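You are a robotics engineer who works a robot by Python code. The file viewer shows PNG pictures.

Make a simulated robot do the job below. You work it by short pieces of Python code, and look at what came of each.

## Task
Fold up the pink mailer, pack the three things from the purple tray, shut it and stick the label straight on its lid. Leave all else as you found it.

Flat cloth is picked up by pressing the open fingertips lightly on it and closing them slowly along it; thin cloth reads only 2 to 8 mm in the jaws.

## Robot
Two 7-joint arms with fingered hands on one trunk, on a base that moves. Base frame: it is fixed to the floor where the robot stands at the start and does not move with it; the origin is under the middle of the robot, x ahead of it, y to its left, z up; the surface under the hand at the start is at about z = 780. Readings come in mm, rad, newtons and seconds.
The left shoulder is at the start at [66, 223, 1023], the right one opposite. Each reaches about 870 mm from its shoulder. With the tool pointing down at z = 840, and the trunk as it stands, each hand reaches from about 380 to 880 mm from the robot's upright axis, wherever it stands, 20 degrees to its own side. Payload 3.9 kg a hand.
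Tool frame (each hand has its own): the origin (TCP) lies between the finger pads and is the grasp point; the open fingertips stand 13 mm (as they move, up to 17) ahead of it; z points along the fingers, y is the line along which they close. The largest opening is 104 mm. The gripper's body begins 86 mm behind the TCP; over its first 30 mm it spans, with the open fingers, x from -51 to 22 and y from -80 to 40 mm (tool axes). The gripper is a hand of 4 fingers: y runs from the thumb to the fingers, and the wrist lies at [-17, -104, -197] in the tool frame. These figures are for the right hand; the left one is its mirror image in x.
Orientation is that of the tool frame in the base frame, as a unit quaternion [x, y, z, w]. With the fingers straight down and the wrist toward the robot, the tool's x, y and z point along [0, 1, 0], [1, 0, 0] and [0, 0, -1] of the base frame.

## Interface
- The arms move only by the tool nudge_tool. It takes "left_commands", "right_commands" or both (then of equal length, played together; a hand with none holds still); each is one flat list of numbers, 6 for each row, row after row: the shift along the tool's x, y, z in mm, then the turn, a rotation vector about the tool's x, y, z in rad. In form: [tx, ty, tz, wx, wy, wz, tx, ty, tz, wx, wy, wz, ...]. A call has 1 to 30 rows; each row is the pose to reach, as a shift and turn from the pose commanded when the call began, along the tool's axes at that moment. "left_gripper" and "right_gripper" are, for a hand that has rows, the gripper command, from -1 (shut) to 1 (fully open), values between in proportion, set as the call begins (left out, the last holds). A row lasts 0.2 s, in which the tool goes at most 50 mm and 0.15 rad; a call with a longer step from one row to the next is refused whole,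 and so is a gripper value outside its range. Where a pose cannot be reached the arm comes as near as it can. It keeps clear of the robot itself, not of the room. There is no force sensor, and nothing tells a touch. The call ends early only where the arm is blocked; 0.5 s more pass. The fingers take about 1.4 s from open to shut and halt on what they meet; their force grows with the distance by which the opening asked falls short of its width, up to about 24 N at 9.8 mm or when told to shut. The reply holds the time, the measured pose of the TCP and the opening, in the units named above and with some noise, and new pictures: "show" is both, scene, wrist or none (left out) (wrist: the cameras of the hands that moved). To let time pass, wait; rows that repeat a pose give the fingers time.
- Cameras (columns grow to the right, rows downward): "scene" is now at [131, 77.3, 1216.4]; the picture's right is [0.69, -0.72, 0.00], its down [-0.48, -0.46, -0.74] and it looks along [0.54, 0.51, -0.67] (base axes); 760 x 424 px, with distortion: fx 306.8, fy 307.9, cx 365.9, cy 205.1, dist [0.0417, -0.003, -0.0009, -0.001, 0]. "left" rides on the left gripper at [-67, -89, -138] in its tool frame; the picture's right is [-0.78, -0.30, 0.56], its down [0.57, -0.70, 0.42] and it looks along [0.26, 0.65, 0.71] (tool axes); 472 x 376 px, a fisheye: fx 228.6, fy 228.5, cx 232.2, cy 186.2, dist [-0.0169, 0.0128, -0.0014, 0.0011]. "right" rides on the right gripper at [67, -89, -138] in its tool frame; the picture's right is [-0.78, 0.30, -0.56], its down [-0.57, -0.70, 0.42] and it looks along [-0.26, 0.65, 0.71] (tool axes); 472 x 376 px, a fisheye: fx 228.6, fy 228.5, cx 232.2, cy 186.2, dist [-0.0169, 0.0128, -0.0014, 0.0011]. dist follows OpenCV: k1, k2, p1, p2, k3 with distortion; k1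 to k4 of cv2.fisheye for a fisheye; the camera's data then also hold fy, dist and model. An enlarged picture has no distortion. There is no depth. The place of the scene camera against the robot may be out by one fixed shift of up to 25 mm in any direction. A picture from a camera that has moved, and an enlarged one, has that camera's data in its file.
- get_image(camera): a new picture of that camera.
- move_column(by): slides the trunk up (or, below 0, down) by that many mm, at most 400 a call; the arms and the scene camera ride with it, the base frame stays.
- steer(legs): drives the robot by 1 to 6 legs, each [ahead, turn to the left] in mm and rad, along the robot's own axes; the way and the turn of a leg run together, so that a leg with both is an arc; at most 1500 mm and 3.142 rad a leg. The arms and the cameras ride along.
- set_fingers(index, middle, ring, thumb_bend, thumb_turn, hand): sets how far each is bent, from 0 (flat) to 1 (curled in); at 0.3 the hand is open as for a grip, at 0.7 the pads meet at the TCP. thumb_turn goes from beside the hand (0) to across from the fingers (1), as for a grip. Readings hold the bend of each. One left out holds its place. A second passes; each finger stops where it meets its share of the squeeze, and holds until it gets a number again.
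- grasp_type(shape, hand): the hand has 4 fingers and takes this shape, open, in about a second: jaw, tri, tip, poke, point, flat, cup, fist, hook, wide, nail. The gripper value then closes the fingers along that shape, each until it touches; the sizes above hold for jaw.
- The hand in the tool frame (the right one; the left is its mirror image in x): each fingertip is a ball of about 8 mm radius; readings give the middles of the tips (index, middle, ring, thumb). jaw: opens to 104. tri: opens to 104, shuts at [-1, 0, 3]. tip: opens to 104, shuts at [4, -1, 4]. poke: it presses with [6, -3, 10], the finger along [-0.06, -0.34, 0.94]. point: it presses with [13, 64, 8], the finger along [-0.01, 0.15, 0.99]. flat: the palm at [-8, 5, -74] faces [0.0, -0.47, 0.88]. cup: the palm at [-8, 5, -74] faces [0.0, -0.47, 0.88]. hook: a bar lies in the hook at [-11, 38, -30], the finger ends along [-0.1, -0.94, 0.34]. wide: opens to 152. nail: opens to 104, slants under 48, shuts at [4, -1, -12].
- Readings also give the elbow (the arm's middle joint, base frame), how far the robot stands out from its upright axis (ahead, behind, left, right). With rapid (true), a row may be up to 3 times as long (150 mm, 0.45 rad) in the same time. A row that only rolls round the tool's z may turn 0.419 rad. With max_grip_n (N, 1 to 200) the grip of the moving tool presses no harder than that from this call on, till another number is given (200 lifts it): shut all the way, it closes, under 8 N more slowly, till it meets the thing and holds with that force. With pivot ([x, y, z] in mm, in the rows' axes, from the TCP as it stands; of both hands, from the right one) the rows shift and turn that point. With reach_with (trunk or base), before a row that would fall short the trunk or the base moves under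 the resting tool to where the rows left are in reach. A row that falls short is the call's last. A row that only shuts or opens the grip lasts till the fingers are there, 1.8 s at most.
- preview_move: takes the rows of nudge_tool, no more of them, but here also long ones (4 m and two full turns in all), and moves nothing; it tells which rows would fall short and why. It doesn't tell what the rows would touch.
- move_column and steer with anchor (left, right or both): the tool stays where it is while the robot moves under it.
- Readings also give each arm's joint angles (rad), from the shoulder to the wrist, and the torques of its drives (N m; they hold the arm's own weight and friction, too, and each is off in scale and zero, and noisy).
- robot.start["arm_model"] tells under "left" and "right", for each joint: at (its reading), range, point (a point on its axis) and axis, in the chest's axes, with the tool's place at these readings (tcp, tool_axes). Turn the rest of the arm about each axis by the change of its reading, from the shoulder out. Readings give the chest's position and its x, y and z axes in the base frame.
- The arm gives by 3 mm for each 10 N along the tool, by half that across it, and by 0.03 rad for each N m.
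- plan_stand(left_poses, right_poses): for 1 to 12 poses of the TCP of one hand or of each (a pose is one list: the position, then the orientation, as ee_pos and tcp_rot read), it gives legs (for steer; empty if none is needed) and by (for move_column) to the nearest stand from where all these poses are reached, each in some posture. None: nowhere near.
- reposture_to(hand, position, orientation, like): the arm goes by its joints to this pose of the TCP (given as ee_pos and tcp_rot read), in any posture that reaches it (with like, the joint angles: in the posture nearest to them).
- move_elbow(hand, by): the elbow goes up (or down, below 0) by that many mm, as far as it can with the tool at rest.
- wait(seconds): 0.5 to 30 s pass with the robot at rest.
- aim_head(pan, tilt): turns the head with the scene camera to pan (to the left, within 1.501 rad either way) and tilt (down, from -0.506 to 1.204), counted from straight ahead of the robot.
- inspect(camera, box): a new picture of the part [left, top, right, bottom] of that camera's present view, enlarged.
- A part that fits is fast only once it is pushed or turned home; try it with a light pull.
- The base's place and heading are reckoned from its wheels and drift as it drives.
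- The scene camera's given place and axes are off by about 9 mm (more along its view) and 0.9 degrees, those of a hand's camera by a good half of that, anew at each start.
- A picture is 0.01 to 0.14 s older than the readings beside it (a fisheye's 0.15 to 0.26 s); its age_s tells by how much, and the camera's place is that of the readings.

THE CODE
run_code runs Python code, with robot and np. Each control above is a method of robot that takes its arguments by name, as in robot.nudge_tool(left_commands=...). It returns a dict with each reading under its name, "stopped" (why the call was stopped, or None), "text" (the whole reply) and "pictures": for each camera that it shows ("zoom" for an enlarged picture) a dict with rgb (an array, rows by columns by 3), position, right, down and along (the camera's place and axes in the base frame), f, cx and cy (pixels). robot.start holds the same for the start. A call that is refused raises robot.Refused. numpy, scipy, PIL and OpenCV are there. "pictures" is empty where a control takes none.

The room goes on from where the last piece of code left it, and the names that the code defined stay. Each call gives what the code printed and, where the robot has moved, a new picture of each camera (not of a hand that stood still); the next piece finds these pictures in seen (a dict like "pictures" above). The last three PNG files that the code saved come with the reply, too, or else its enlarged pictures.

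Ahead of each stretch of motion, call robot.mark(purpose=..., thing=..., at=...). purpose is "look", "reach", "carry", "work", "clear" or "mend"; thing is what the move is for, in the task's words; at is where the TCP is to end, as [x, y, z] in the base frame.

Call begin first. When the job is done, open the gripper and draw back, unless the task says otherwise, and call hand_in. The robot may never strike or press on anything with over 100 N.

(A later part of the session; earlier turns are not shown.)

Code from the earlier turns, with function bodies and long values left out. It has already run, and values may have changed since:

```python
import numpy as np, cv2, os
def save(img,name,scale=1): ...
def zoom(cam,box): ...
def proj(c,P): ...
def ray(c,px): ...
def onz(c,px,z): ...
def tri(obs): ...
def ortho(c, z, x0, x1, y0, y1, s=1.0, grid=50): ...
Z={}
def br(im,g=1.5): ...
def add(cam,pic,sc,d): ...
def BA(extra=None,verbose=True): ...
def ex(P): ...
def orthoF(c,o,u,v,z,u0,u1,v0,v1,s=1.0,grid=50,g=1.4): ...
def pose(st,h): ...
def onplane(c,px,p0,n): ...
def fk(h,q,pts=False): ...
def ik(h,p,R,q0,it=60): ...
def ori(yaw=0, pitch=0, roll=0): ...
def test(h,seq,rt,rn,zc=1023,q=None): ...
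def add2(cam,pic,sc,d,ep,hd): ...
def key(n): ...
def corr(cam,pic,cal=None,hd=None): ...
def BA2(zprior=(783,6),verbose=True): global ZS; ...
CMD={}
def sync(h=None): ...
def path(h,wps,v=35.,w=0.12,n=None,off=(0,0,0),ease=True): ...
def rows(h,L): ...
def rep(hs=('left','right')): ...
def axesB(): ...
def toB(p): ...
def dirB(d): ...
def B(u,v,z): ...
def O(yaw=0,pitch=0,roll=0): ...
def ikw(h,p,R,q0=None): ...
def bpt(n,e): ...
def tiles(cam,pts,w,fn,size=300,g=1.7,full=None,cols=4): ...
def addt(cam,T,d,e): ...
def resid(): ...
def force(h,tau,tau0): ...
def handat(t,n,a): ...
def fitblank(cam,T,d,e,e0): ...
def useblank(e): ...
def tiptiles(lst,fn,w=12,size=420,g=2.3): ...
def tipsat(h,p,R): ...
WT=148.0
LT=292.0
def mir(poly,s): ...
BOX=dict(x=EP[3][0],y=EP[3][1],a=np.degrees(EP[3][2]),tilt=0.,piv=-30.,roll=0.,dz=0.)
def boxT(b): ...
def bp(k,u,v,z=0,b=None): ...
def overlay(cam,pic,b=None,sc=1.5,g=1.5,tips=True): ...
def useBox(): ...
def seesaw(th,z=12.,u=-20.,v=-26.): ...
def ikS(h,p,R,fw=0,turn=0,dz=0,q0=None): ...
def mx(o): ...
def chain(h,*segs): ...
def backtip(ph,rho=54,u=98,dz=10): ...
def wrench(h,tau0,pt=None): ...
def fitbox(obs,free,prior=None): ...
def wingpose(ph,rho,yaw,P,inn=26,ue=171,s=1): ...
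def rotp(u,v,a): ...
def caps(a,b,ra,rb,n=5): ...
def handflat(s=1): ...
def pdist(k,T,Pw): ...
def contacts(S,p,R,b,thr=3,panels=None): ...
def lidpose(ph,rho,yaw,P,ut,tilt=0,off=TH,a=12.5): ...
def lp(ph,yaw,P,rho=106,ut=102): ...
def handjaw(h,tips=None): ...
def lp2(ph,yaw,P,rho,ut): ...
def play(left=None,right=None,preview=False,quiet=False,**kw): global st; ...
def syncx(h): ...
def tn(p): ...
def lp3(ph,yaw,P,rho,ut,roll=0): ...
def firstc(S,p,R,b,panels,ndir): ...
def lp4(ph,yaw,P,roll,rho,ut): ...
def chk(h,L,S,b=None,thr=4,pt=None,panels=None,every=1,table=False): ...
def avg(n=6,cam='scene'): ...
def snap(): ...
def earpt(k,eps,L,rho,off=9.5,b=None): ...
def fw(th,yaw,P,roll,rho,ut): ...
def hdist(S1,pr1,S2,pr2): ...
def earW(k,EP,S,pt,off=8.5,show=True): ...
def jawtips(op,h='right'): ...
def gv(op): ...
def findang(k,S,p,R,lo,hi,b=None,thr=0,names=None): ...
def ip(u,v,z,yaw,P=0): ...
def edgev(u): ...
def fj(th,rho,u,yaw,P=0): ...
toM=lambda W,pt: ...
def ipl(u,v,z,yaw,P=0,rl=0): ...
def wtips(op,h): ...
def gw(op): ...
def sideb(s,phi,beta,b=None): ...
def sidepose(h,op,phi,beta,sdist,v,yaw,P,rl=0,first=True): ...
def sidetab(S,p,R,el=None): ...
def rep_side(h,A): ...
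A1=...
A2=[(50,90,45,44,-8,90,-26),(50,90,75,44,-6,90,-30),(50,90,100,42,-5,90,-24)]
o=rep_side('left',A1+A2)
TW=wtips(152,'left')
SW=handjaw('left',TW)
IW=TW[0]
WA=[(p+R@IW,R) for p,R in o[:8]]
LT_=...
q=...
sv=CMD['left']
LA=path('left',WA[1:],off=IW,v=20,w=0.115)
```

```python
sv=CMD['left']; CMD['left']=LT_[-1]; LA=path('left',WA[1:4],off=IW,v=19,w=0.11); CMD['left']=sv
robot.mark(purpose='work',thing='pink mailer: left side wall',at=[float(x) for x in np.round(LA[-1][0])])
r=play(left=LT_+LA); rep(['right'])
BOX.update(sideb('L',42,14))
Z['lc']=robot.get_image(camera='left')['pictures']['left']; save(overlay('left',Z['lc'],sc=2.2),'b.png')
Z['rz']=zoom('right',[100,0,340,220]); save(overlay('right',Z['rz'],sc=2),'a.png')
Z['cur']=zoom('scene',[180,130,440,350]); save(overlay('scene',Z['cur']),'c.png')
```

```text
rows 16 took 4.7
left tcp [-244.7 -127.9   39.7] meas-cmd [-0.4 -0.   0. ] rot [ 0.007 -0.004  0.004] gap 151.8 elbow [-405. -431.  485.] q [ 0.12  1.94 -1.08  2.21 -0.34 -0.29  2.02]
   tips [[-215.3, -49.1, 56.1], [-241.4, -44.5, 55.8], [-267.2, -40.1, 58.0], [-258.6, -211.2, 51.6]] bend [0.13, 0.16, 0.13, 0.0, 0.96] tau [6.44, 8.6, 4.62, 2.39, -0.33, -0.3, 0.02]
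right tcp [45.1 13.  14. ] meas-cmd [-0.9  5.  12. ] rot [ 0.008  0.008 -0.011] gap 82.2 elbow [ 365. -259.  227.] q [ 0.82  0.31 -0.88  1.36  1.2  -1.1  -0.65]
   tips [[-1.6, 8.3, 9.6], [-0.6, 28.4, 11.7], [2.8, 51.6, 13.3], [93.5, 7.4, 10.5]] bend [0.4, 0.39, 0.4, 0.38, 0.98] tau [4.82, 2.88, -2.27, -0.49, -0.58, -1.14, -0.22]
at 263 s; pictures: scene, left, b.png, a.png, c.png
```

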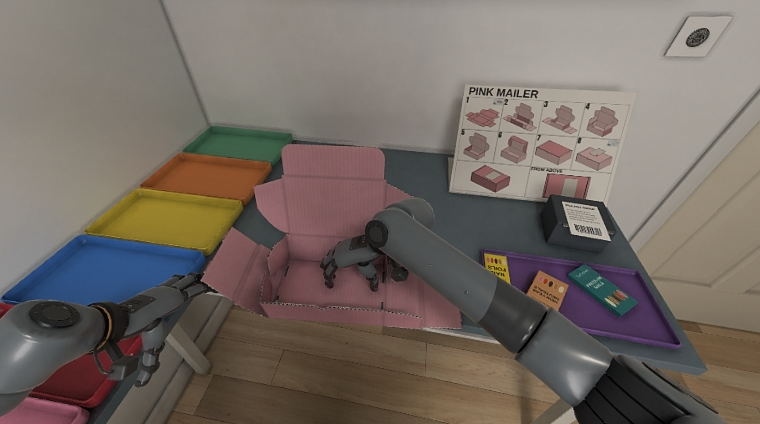

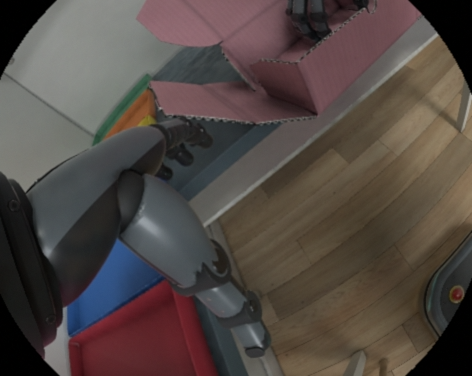

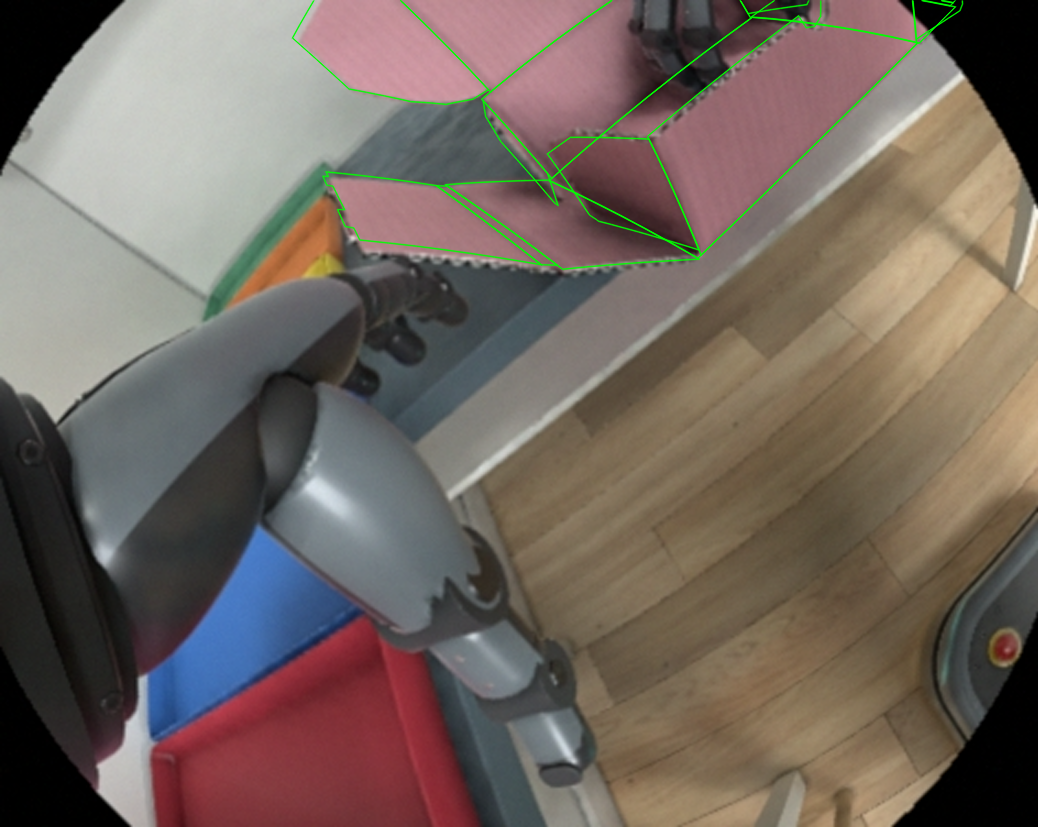

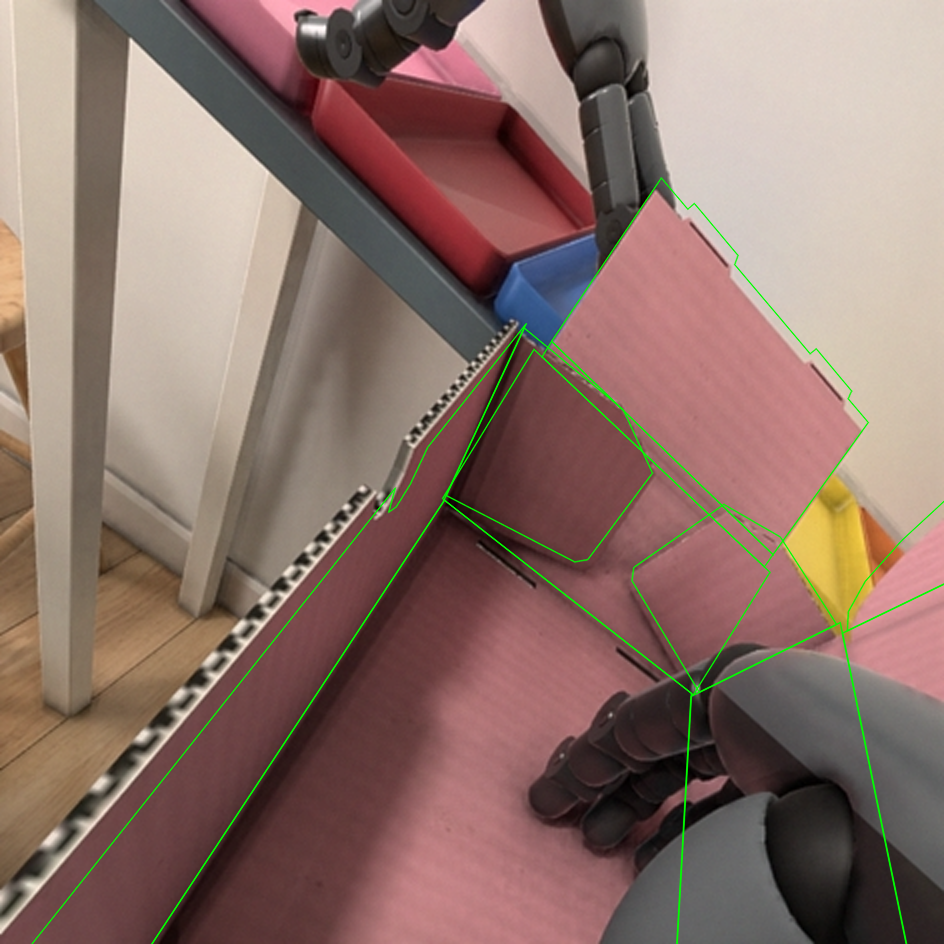

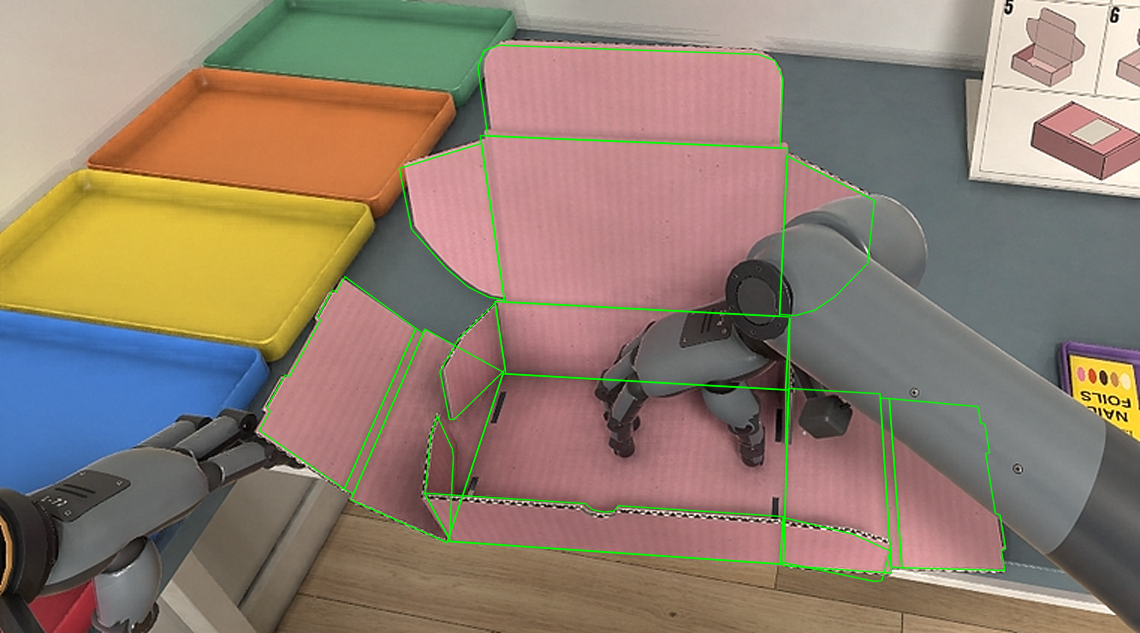

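```python
LB=path('left',WA[4:],off=IW,v=17,w=0.115)
q=None
for p,R in LB:
    q,e,er,el=ikw('left',p,R,q); print(np.round(toB(p+R@IW)),round(e),np.round(q,2),np.round(toB(el)),sidetab(SW,p,R,el))
r=play(left=LB,preview=True)
```

```text
[-208.  -47.   64.] 0 [ 0.09  1.98 -1.01  2.24 -0.1  -0.25  1.76] [-400. -435.  496.] 44
[-201.  -46.   74.] 0 [-0.03  2.02 -0.83  2.28  0.21 -0.22  1.46] [-395. -433.  508.] 56
[-193.  -45.   83.] 0 [-0.16  2.07 -0.61  2.31  0.64 -0.22  1.06] [-387. -426.  522.] 65
[-184.  -43.   91.] 0 [-0.1   2.05 -0.54  2.33  1.14 -0.3   0.57] [-388. -426.  520.] 72
[-176.  -41.   98.] 0 [-0.02  2.   -0.51  2.31  1.43 -0.4   0.22] [-393. -427.  509.] 76
[-167.  -38.  104.] 0 [-0.01  1.93 -0.43  2.26  1.62 -0.52 -0.04] [-399. -426.  492.] 80
[-159.  -36.  109.] 0 [-0.08  1.78 -0.25  2.19  1.67 -0.7  -0.22] [-409. -427.  455.] 84
[-151.  -33.  113.] 0 [-0.1   1.56 -0.12  2.12  1.64 -0.91 -0.39] [-414. -433.  392.] 83
[-145.  -30.  116.] 0 [-0.02  1.42 -0.12  2.06  1.64 -1.05 -0.53] [-410. -425.  356.] 81
[-138.  -27.  119.] 0 [ 0.07  1.35 -0.15  1.99  1.68 -1.13 -0.67] [-404. -411.  339.] 79
[-132.  -24.  121.] 0 [ 0.14  1.3  -0.18  1.92  1.73 -1.19 -0.8 ] [-398. -397.  327.] 76
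[-126.  -21.  123.] 0 [ 0.2   1.24 -0.2   1.84  1.77 -1.24 -0.92] [-390. -385.  313.] 69
[-120.  -18.  124.] 0 [ 0.26  1.19 -0.22  1.76  1.82 -1.3  -1.02] [-382. -371.  303.] 63
[-115.  -15.  126.] 0 [ 0.32  1.14 -0.25  1.68  1.85 -1.34 -1.11] [-374. -358.  296.] 58
[-110.  -12.  126.] 0 [ 0.37  1.1  -0.27  1.61  1.88 -1.38 -1.19] [-366. -345.  291.] 54
15 rows; every row is in reach
at 263 s; pictures: scene
```

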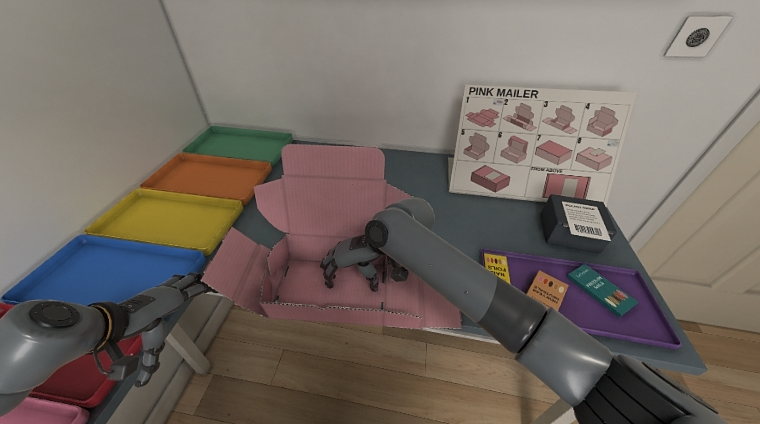

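```python
r=play(left=LB); rep(['right'])
BOX.update(sideb('L',88,30))
Z['lc']=robot.get_image(camera='left')['pictures']['left']; save(overlay('left',Z['lc'],sc=2.2),'b.png')
Z['rz']=zoom('right',[100,0,340,220]); save(overlay('right',Z['rz'],sc=2),'a.png')
Z['cur']=zoom('scene',[180,130,440,350]); save(overlay('scene',Z['cur']),'c.png')
```

```text
rows 15 took 3.6
left tcp [-191.5   -4.7  102.4] meas-cmd [ 0.3 -1.8  1.6] rot [ 0.006 -0.003 -0.001] gap 151.9 elbow [-376. -343.  314.] q [ 0.41  1.19 -0.37  1.61  1.98 -1.31 -1.22]
   tips [[-110.4, -14.9, 128.3], [-112.1, 11.6, 128.1], [-114.2, 37.7, 130.6], [-276.5, -11.0, 104.3]] bend [0.14, 0.16, 0.13, 0.0, 0.96] tau [12.91, 8.14, 6.5, 4.04, 0.54, 0.05, 0.02]
right tcp [44.9 12.9 13.8] meas-cmd [-1.1  4.9 11.8] rot [ 0.012  0.007 -0.006] gap 78.6 elbow [ 367. -262.  228.] q [ 0.82  0.31 -0.88  1.37  1.19 -1.1  -0.65]
   tips [[-2.1, 7.6, 9.9], [-0.9, 28.2, 11.5], [2.4, 51.4, 13.2], [94.7, 7.3, 10.1]] bend [0.41, 0.4, 0.4, 0.39, 0.98] tau [4.84, 2.42, -1.14, -0.59, -0.63, -1.21, -0.15]
at 267 s; pictures: scene, right, left, b.png, a.png, c.png
```

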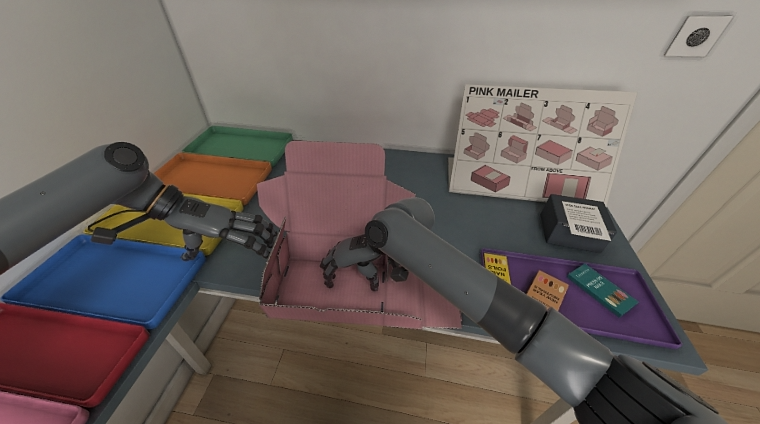

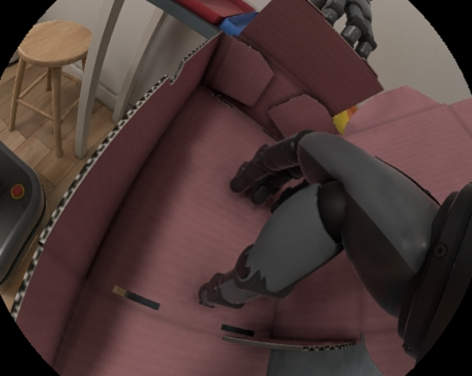

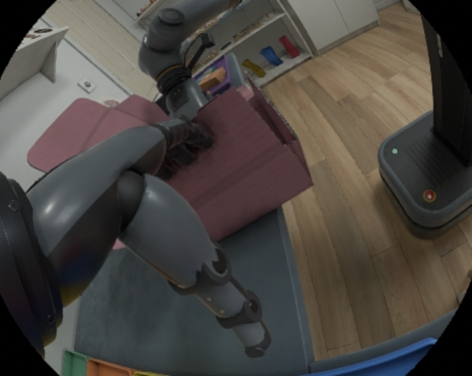

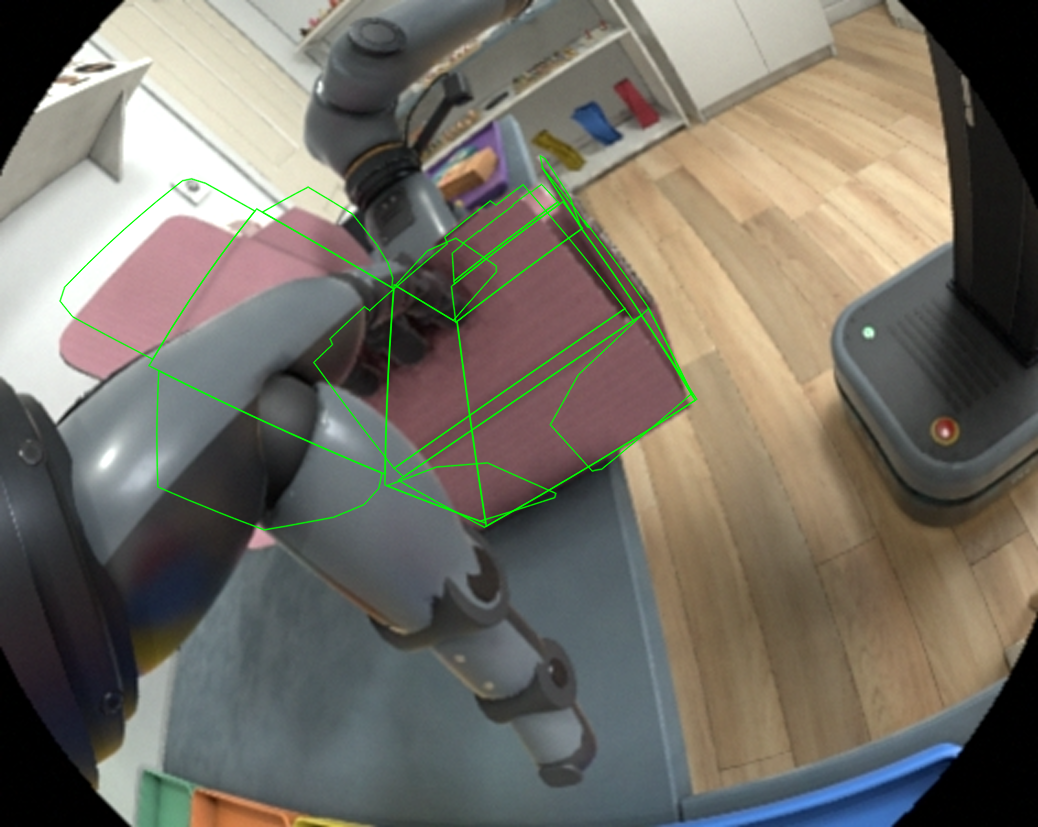

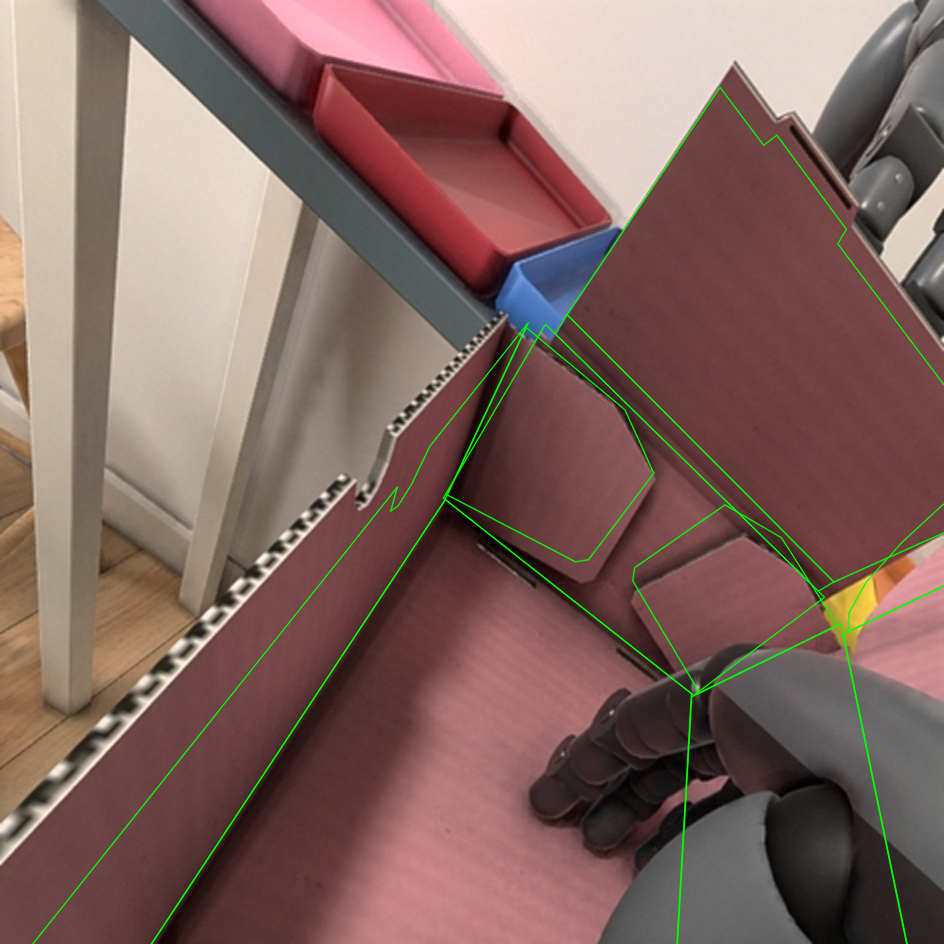

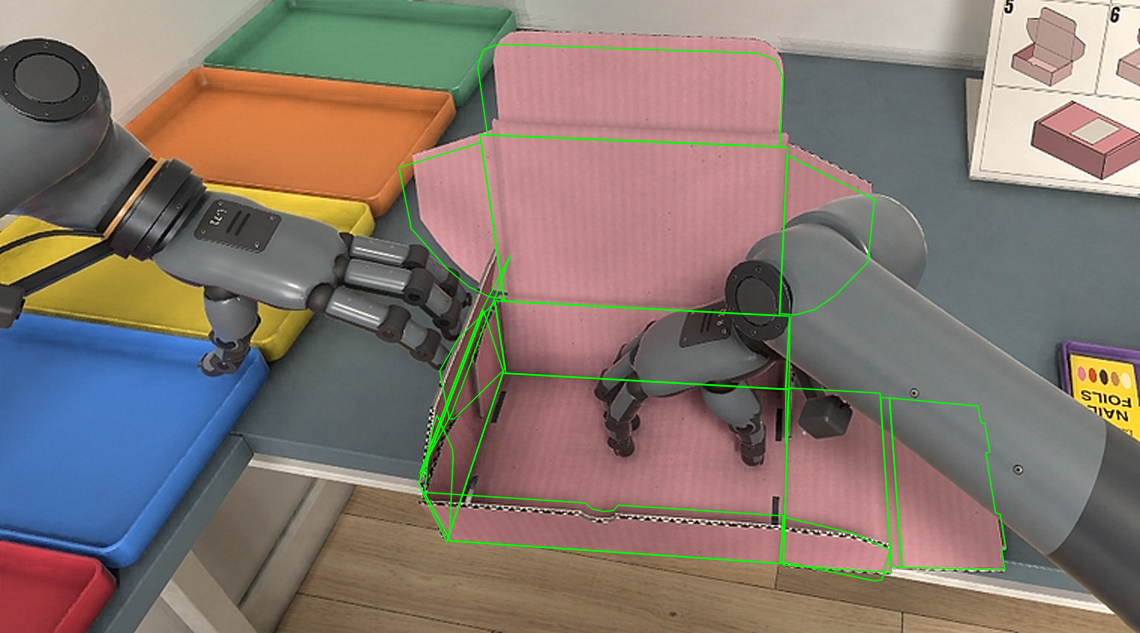

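```python
Z['z1']=zoom('right',[190,0,350,150]); save(br(Z['z1']['rgb'],2.0),'a.png',2)
Z['z2']=zoom('scene',[240,200,340,330]); save(br(Z['z2']['rgb'],1.8),'c.png',2)
BOX.update(eFL=88.,eBL=88.,F=80.,Bk=73.)
fitbox([('scene',Z['cur'],1.5,{('lid',107.8,LT):(788,132),('lid',-107.8,LT):(493,119),('wL',-171,263.5):(413,156),('F',-115.6,-146.4):(420,500),('F',-10.5,-146.4):(584,510),('F',10.5,-146.4):(617,512),('floor',-111.6,39.2):(499,406),('floor',111.6,39.2):(779,425),('iR',268.9,-67.8):(1004,570),('iL',-268.9,68.6):(496,252),('iL',-268.9,-67.8):(430,412)}),
 ('right',Z['rz'],2,{('F',-115.6,-146.4):(508,318),('eFL',-184.6,-128.4):(654,478),('eBL',-184.6,130):(740,538),('iL',-268.9,-67.8):(735,62),('F',-10.5,-146.4):(396,432)})],['x','y','a','F','Bk','eFL','eBL','oL','tL','iL'],prior=dict(tL=8,iL=8))
save(overlay('right',Z['z1'],sc=2),'b.png')
```

```text
{'x': 238.5, 'y': 449.7, 'a': 20.4, 'F': 81.5, 'Bk': 71.7, 'eFL': 90.6, 'eBL': 97.2, 'oL': 85.6, 'tL': 12.9, 'iL': 12.9} origin in frame [ 0.3 -0.5] rms 0.96
at 267 s; pictures: a.png, c.png, b.png
```

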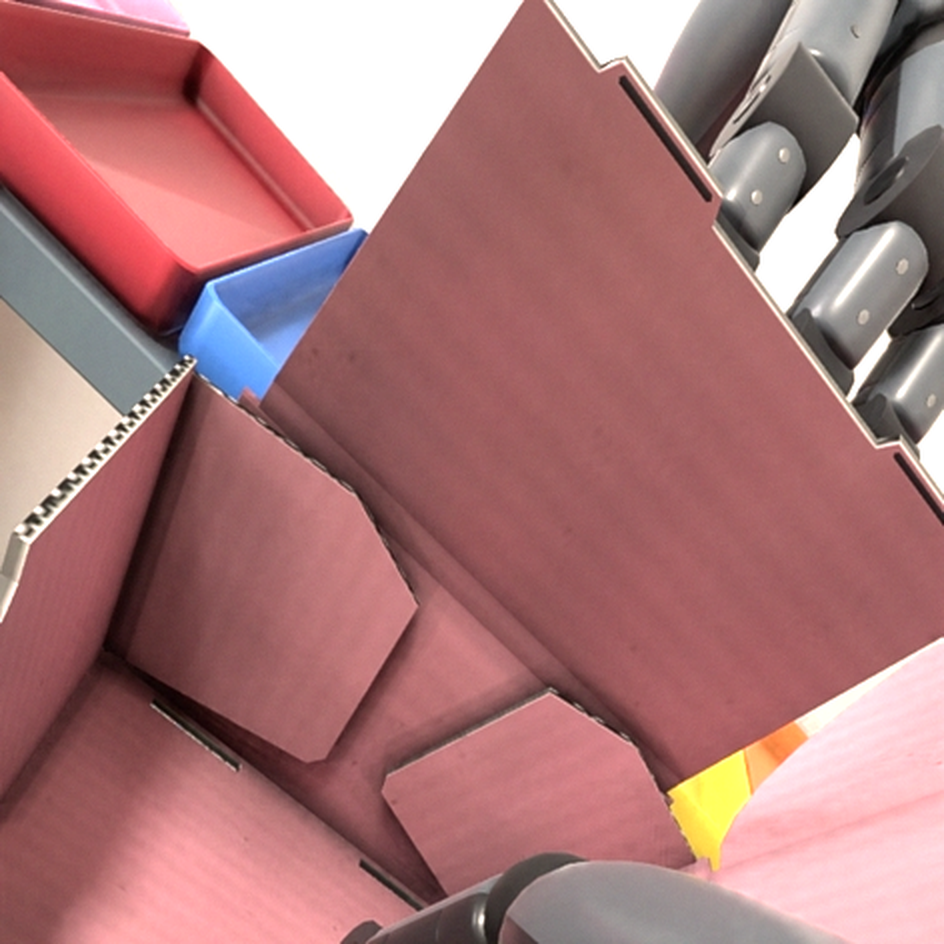

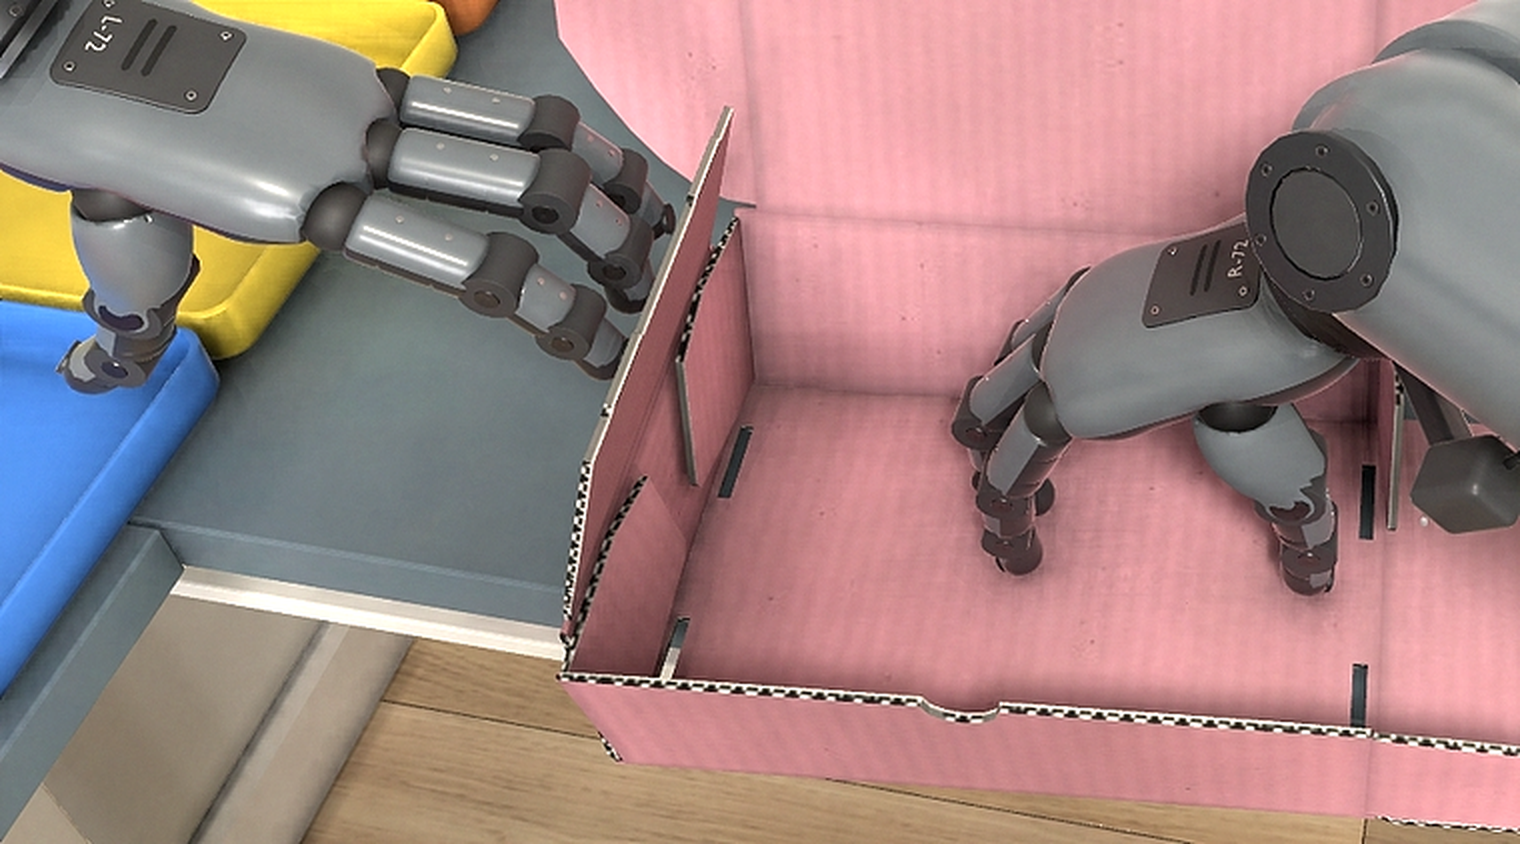

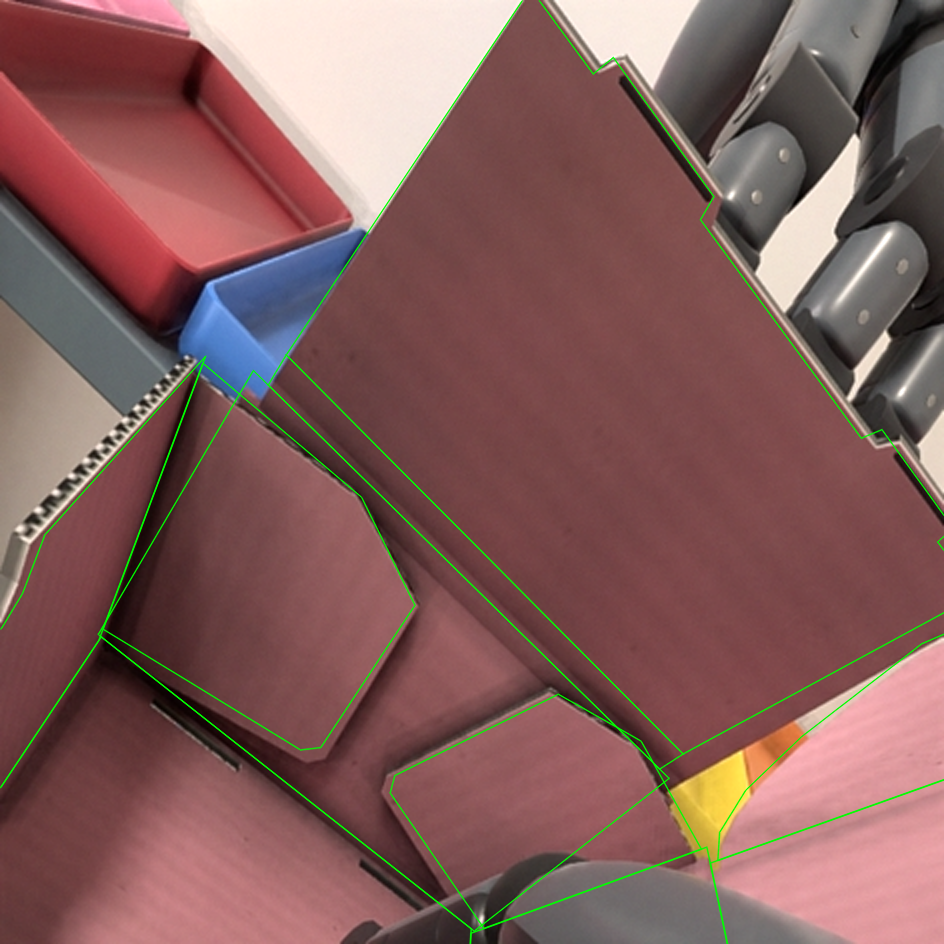

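```python
useBox()
A=[]
for i in range(1,8):
    f=min(1,i/6.5); A.append((152-f*104,86,26+i*3,43+f*2,-12+f*2,86+4*f,-8-16*f))
for be,P in [(55,-26),(63,-28),(71,-29),(79,-29),(87,-28),(94,-26),(100,-24)]:
    A.append((48,86,be,45-(be-47)*0.07,-10,90,P))
o=rep_side('left',A)
r=play(left=o,preview=True)
```

```text
(136.0, 86, 29) idx [-114  -12  128] th [-264   -7   99] e0 [ 0.4  1.1 -0.2  1.6  1.9 -1.4 -1.2] el [-365 -344  287] tab 59 oh 107 ('middle', 'iL', [-241, 13, -12]) {'index-iL': 0.2, 'ring-iL': 4.8}
(120.0, 86, 32) idx [-111  -11  128] th [-245   -5   97] e0 [ 0.4  1.1 -0.2  1.6  1.9 -1.4 -1.2] el [-360 -343  280] tab 70 oh 105 ('middle', 'iL', [-241, 12, -12]) {'index-iL': 0.1, 'ring-iL': 4.2}
(104.0, 86, 35) idx [-109  -11  127] th [-225   -3   97] e0 [ 0.4  1.  -0.2  1.6  1.9 -1.4 -1.2] el [-356 -341  273] tab 85 oh 102 ('index', 'iL', [-243, -11, -12]) {'middle-iL': 0.0, 'ring-iL': 3.7}
(88.0, 86, 38) idx [-106  -11  127] th [-206   -2   96] e0 [ 0.4  1.  -0.2  1.6  1.9 -1.4 -1.2] el [-350 -339  266] tab 87 oh 100 ('middle', 'iL', [-242, 11, -12]) {'index-iL': 0.2, 'ring-iL': 3.7}
(72.0, 86, 41) idx [-104  -10  126] th [-187   -1   97] e0 [ 0.4  1.  -0.2  1.6  2.  -1.5 -1.2] el [-345 -338  258] tab 88 oh 98 ('middle', 'iL', [-243, 11, -12]) {'index-iL': 0.3, 'ring-iL': 3.7}
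(56.0, 86, 44) idx [-101  -10  125] th [-169   -1   99] e0 [ 0.4  0.9 -0.1  1.5  2.  -1.5 -1.3] el [-339 -336  251] tab 89 oh 95 ('middle', 'iL', [-244, 11, -12]) {'index-iL': 0.4, 'ring-iL': 3.6}
(48, 86, 47) idx [-99 -10 124] th [-158   -1   99] e0 [ 0.4  0.9 -0.1  1.5  2.  -1.5 -1.3] el [-336 -335  248] tab 90 oh 92 ('middle', 'iL', [-244, 10, -12]) {'index-iL': 0.4, 'ring-iL': 3.7}
(48, 86, 55) idx [-93 -10 120] th [-152   -1   93] e0 [ 0.4  0.9 -0.1  1.5  2.  -1.5 -1.3] el [-330 -335  240] tab 84 oh 86 ('middle', 'iL', [-243, 10, -11]) {'index-iL': 0.4, 'ring-iL': 3.9}
(48, 86, 63) idx [-88 -10 116] th [-146   -1   87] e0 [ 0.4  0.8 -0.1  1.5  2.  -1.5 -1.3] el [-324 -336  232] tab 77 oh 79 ('middle', 'iL', [-243, 10, -11]) {'index-iL': 0.5, 'ring-iL': 4.0}
(48, 86, 71) idx [-84 -10 111] th [-141   -1   81] e0 [ 0.3  0.8 -0.1  1.5  2.  -1.5 -1.3] el [-320 -336  228] tab 71 oh 73 ('middle', 'iL', [-242, 10, -11]) {'index-iL': 0.5, 'ring-iL': 4.0}
(48, 86, 79) idx [-81 -10 105] th [-138   -1   75] e0 [ 0.3  0.8 -0.1  1.5  2.  -1.5 -1.3] el [-318 -336  225] tab 65 oh 68 ('middle', 'iL', [-242, 10, -11]) {'index-iL': 0.4, 'ring-iL': 3.9, 'thumb-oL': 2.4, 'thumb-tL': 3.3}
(48, 86, 87) idx [-78 -10  99] th [-136   -1   70] e0 [ 0.3  0.8 -0.1  1.5  1.9 -1.5 -1.3] el [-318 -335  225] tab 61 oh 62 ('middle', 'iL', [-241, 10, -12]) {'index-iL': 0.4, 'ring-iL': 3.7, 'thumb-oL': 0.7, 'thumb-tL': 3.9}
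(48, 86, 94) idx [-77 -10  94] th [-135   -1   67] e0 [ 0.4  0.8 -0.2  1.5  1.9 -1.4 -1.3] el [-320 -335  228] tab 57 oh 58 ('middle', 'iL', [-241, 10, -11]) {'index-iL': 0.4, 'ring-iL': 3.6, 'thumb-oL': 0.3, 'thumb-tL': 6.0}
(48, 86, 100) idx [-76 -10  89] th [-135   -1   64] e0 [ 0.4  0.8 -0.2  1.5  1.9 -1.4 -1.3] el [-322 -334  231] tab 55 oh 55 ('middle', 'iL', [-241, 10, -11]) {'index-iL': 0.4, 'ring-iL': 3.5, 'thumb-oL': 0.5}
14 rows; every row is in reach
at 267 s; pictures: scene
```

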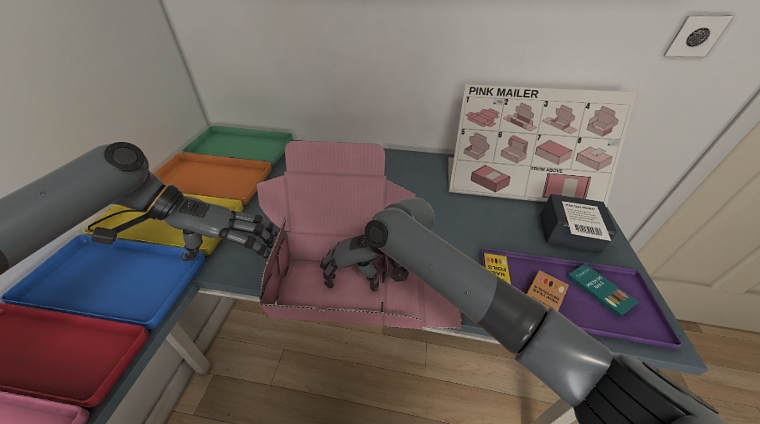

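```python
robot.mark(purpose='work',thing='pink mailer: left inner wall',at=[float(x) for x in np.round(o[-2][0])])
r=play(left=o[:-1],left_gripper=gw(48)); rep(['right'])
BOX.update(sideb('L',86,94))
Z['rz']=zoom('right',[170,0,360,170]); save(overlay('right',Z['rz'],sc=2,g=2),'a.png')
Z['z2']=zoom('scene',[230,190,350,335]); save(overlay('scene',Z['z2'],sc=2),'c.png')
Z['lc']=robot.get_image(camera='left')['pictures']['left']; save(overlay('left',Z['lc'],sc=2.2),'b.png')
```

```text
rows 13 took 3.1
left tcp [-108.4   -2.3   88.7] meas-cmd [ 0.3 -1.6  2.3] rot [ 0.004 -0.008 -0.007] gap 50.5 elbow [-345. -326.  266.] q [ 0.41  0.99 -0.35  1.5   2.13 -1.32 -1.37]
   tips [[-74.0, -12.0, 101.6], [-78.5, 7.9, 100.5], [-79.1, 30.3, 102.7], [-136.7, -1.4, 72.2]] bend [0.47, 0.52, 0.51, 0.52, 1.0] tau [12.47, 7.39, 4.93, 5.52, 0.13, 0.18, 0.04]
right tcp [44.5 13.5 13.6] meas-cmd [-1.2  5.  11.6] rot [ 0.012  0.007 -0.006] gap 77.8 elbow [ 365. -261.  226.] q [ 0.82  0.31 -0.88  1.37  1.19 -1.1  -0.65]
   tips [[-2.6, 8.1, 9.7], [-1.4, 28.7, 11.3], [1.9, 51.9, 13.0], [94.3, 7.9, 9.9]] bend [0.4, 0.4, 0.4, 0.4, 0.98] tau [4.84, 2.0, -1.07, -0.28, -0.51, -1.26, -0.09]
at 270 s; pictures: scene, left, a.png, c.png, b.png
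```

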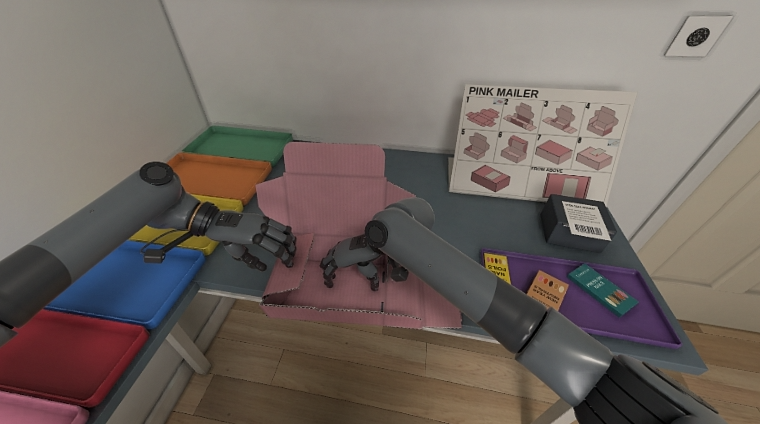

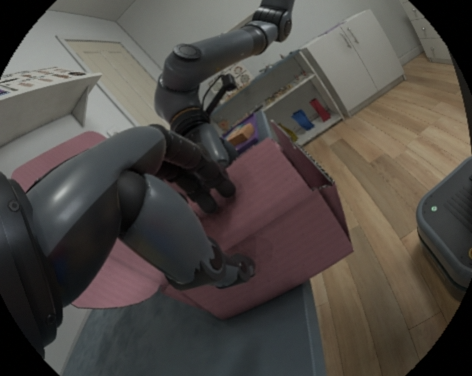

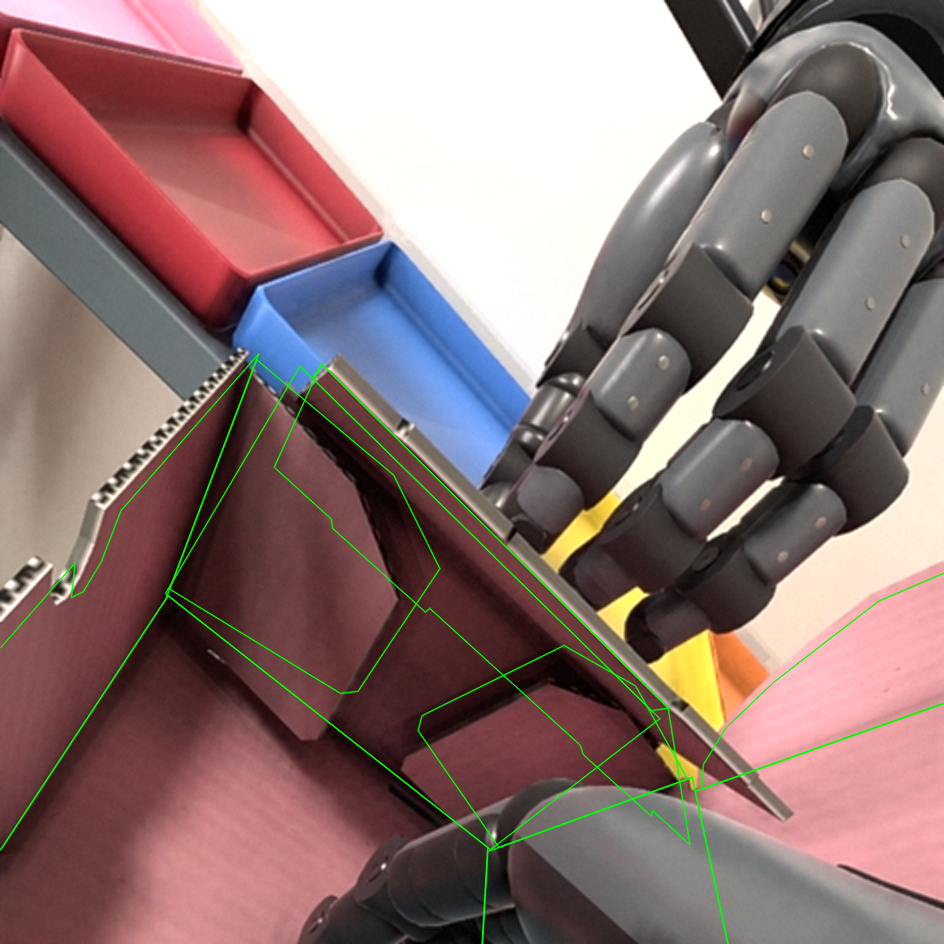

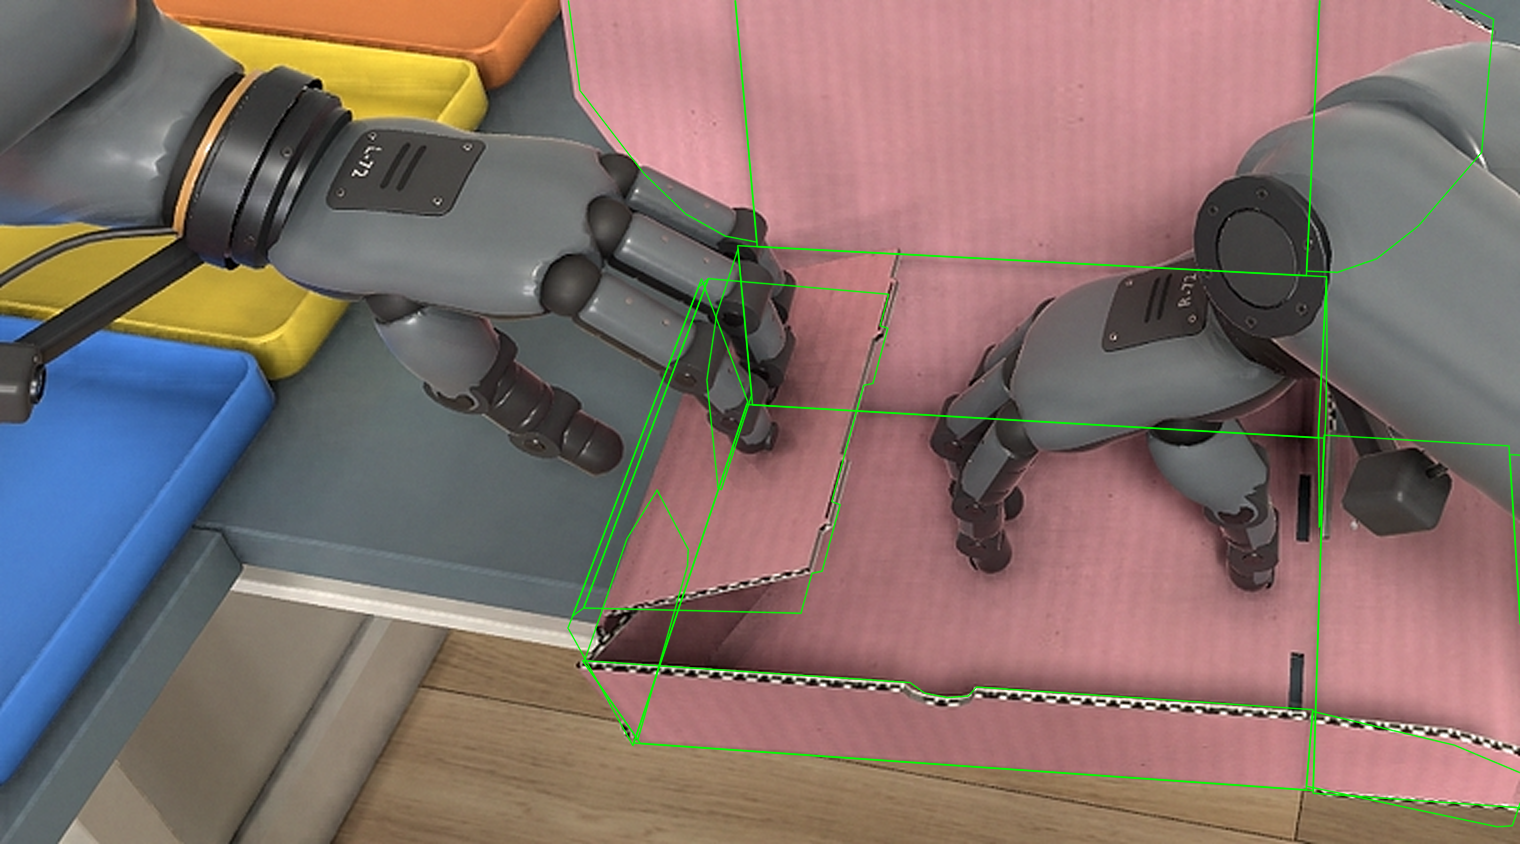

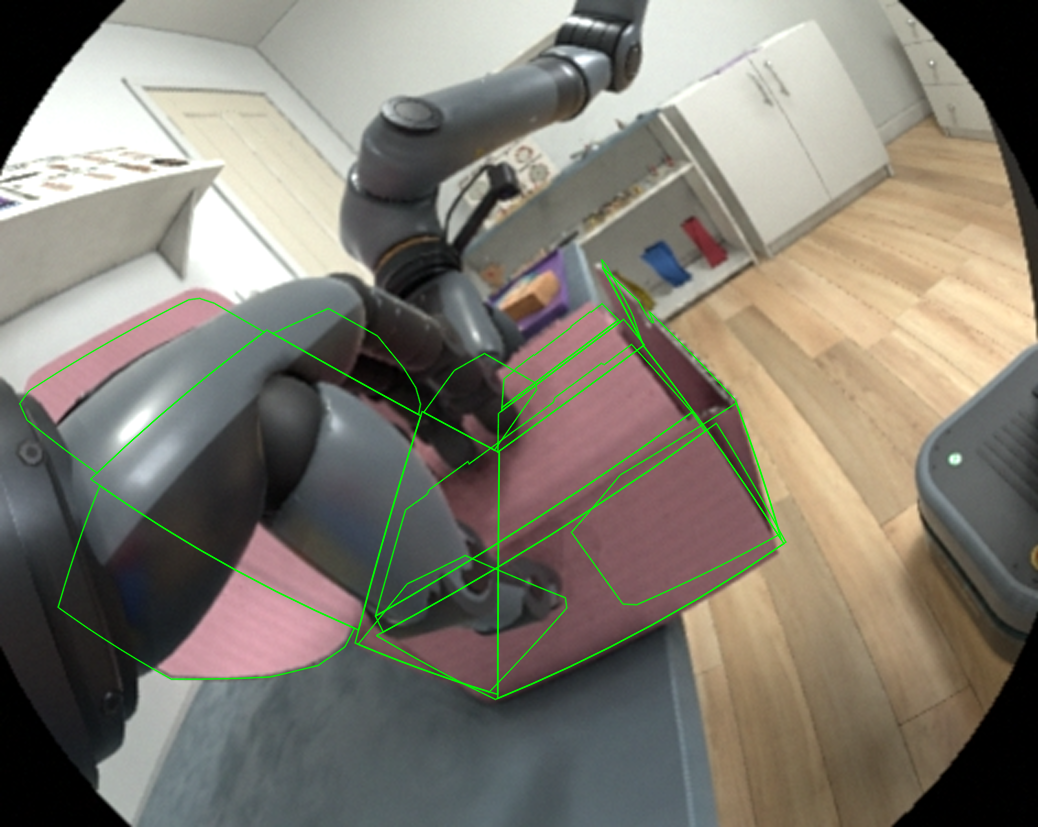

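```python
BOX.update(oL=94.,tL=36.,iL=36.,eFL=110.,eBL=108.)
fitbox([('scene',Z['z2'],2,{('F',-115.6,-146.4):(582,661),('F',-10.5,-146.4):(906,683),('iL',-268.9,68.6,-1.5):(896,251),('iL',-268.9,-67.8,-1.5):(810,570),('oL',-191.8,-75.3,-1.5):(603,628),('floor',111.6,39.2):(1303,508),('Bk',-107.8,WT):(757,247),('floor',-118,-74.3):(636,743)}),
 ('right',Z['rz'],2,{('F',-115.6,-146.4):(247,352),('eFL',-184.6,-128.4):(398,600),('eBL',-184.6,130):(552,682),('iL',-268.9,-67.8):(331,362),('iL',-268.9,68.6):(783,820),('eFL',-180,-78):(305,740)}),
 ('left',Z['lc'],2.2,{('oL',-191.8,-75.3,-3):(700,418),('iL',-268.9,-67.8,-3):(598,305)})],['F','Bk','eFL','eBL','oL','tL','iL'],prior=dict(tL=15,iL=15))
Z['z3']=zoom('scene',[245,275,295,320]); save(overlay('scene',Z['z3'],sc=1.5,g=2),'c.png')
Z['z4']=zoom('left',[290,150,370,230]); save(br(Z['z4']['rgb'],2),'b.png',1.5)
Z['z5']=zoom('right',[205,20,300,115]); save(br(Z['z5']['rgb'],2.6),'a.png',2)
```

```text
{'F': 81.0, 'Bk': 73.7, 'eFL': 120.4, 'eBL': 110.3, 'oL': 95.3, 'tL': 22.8, 'iL': 44.2} origin in frame [0. 0.] rms 0.86
at 270 s; pictures: c.png, b.png, a.png
```

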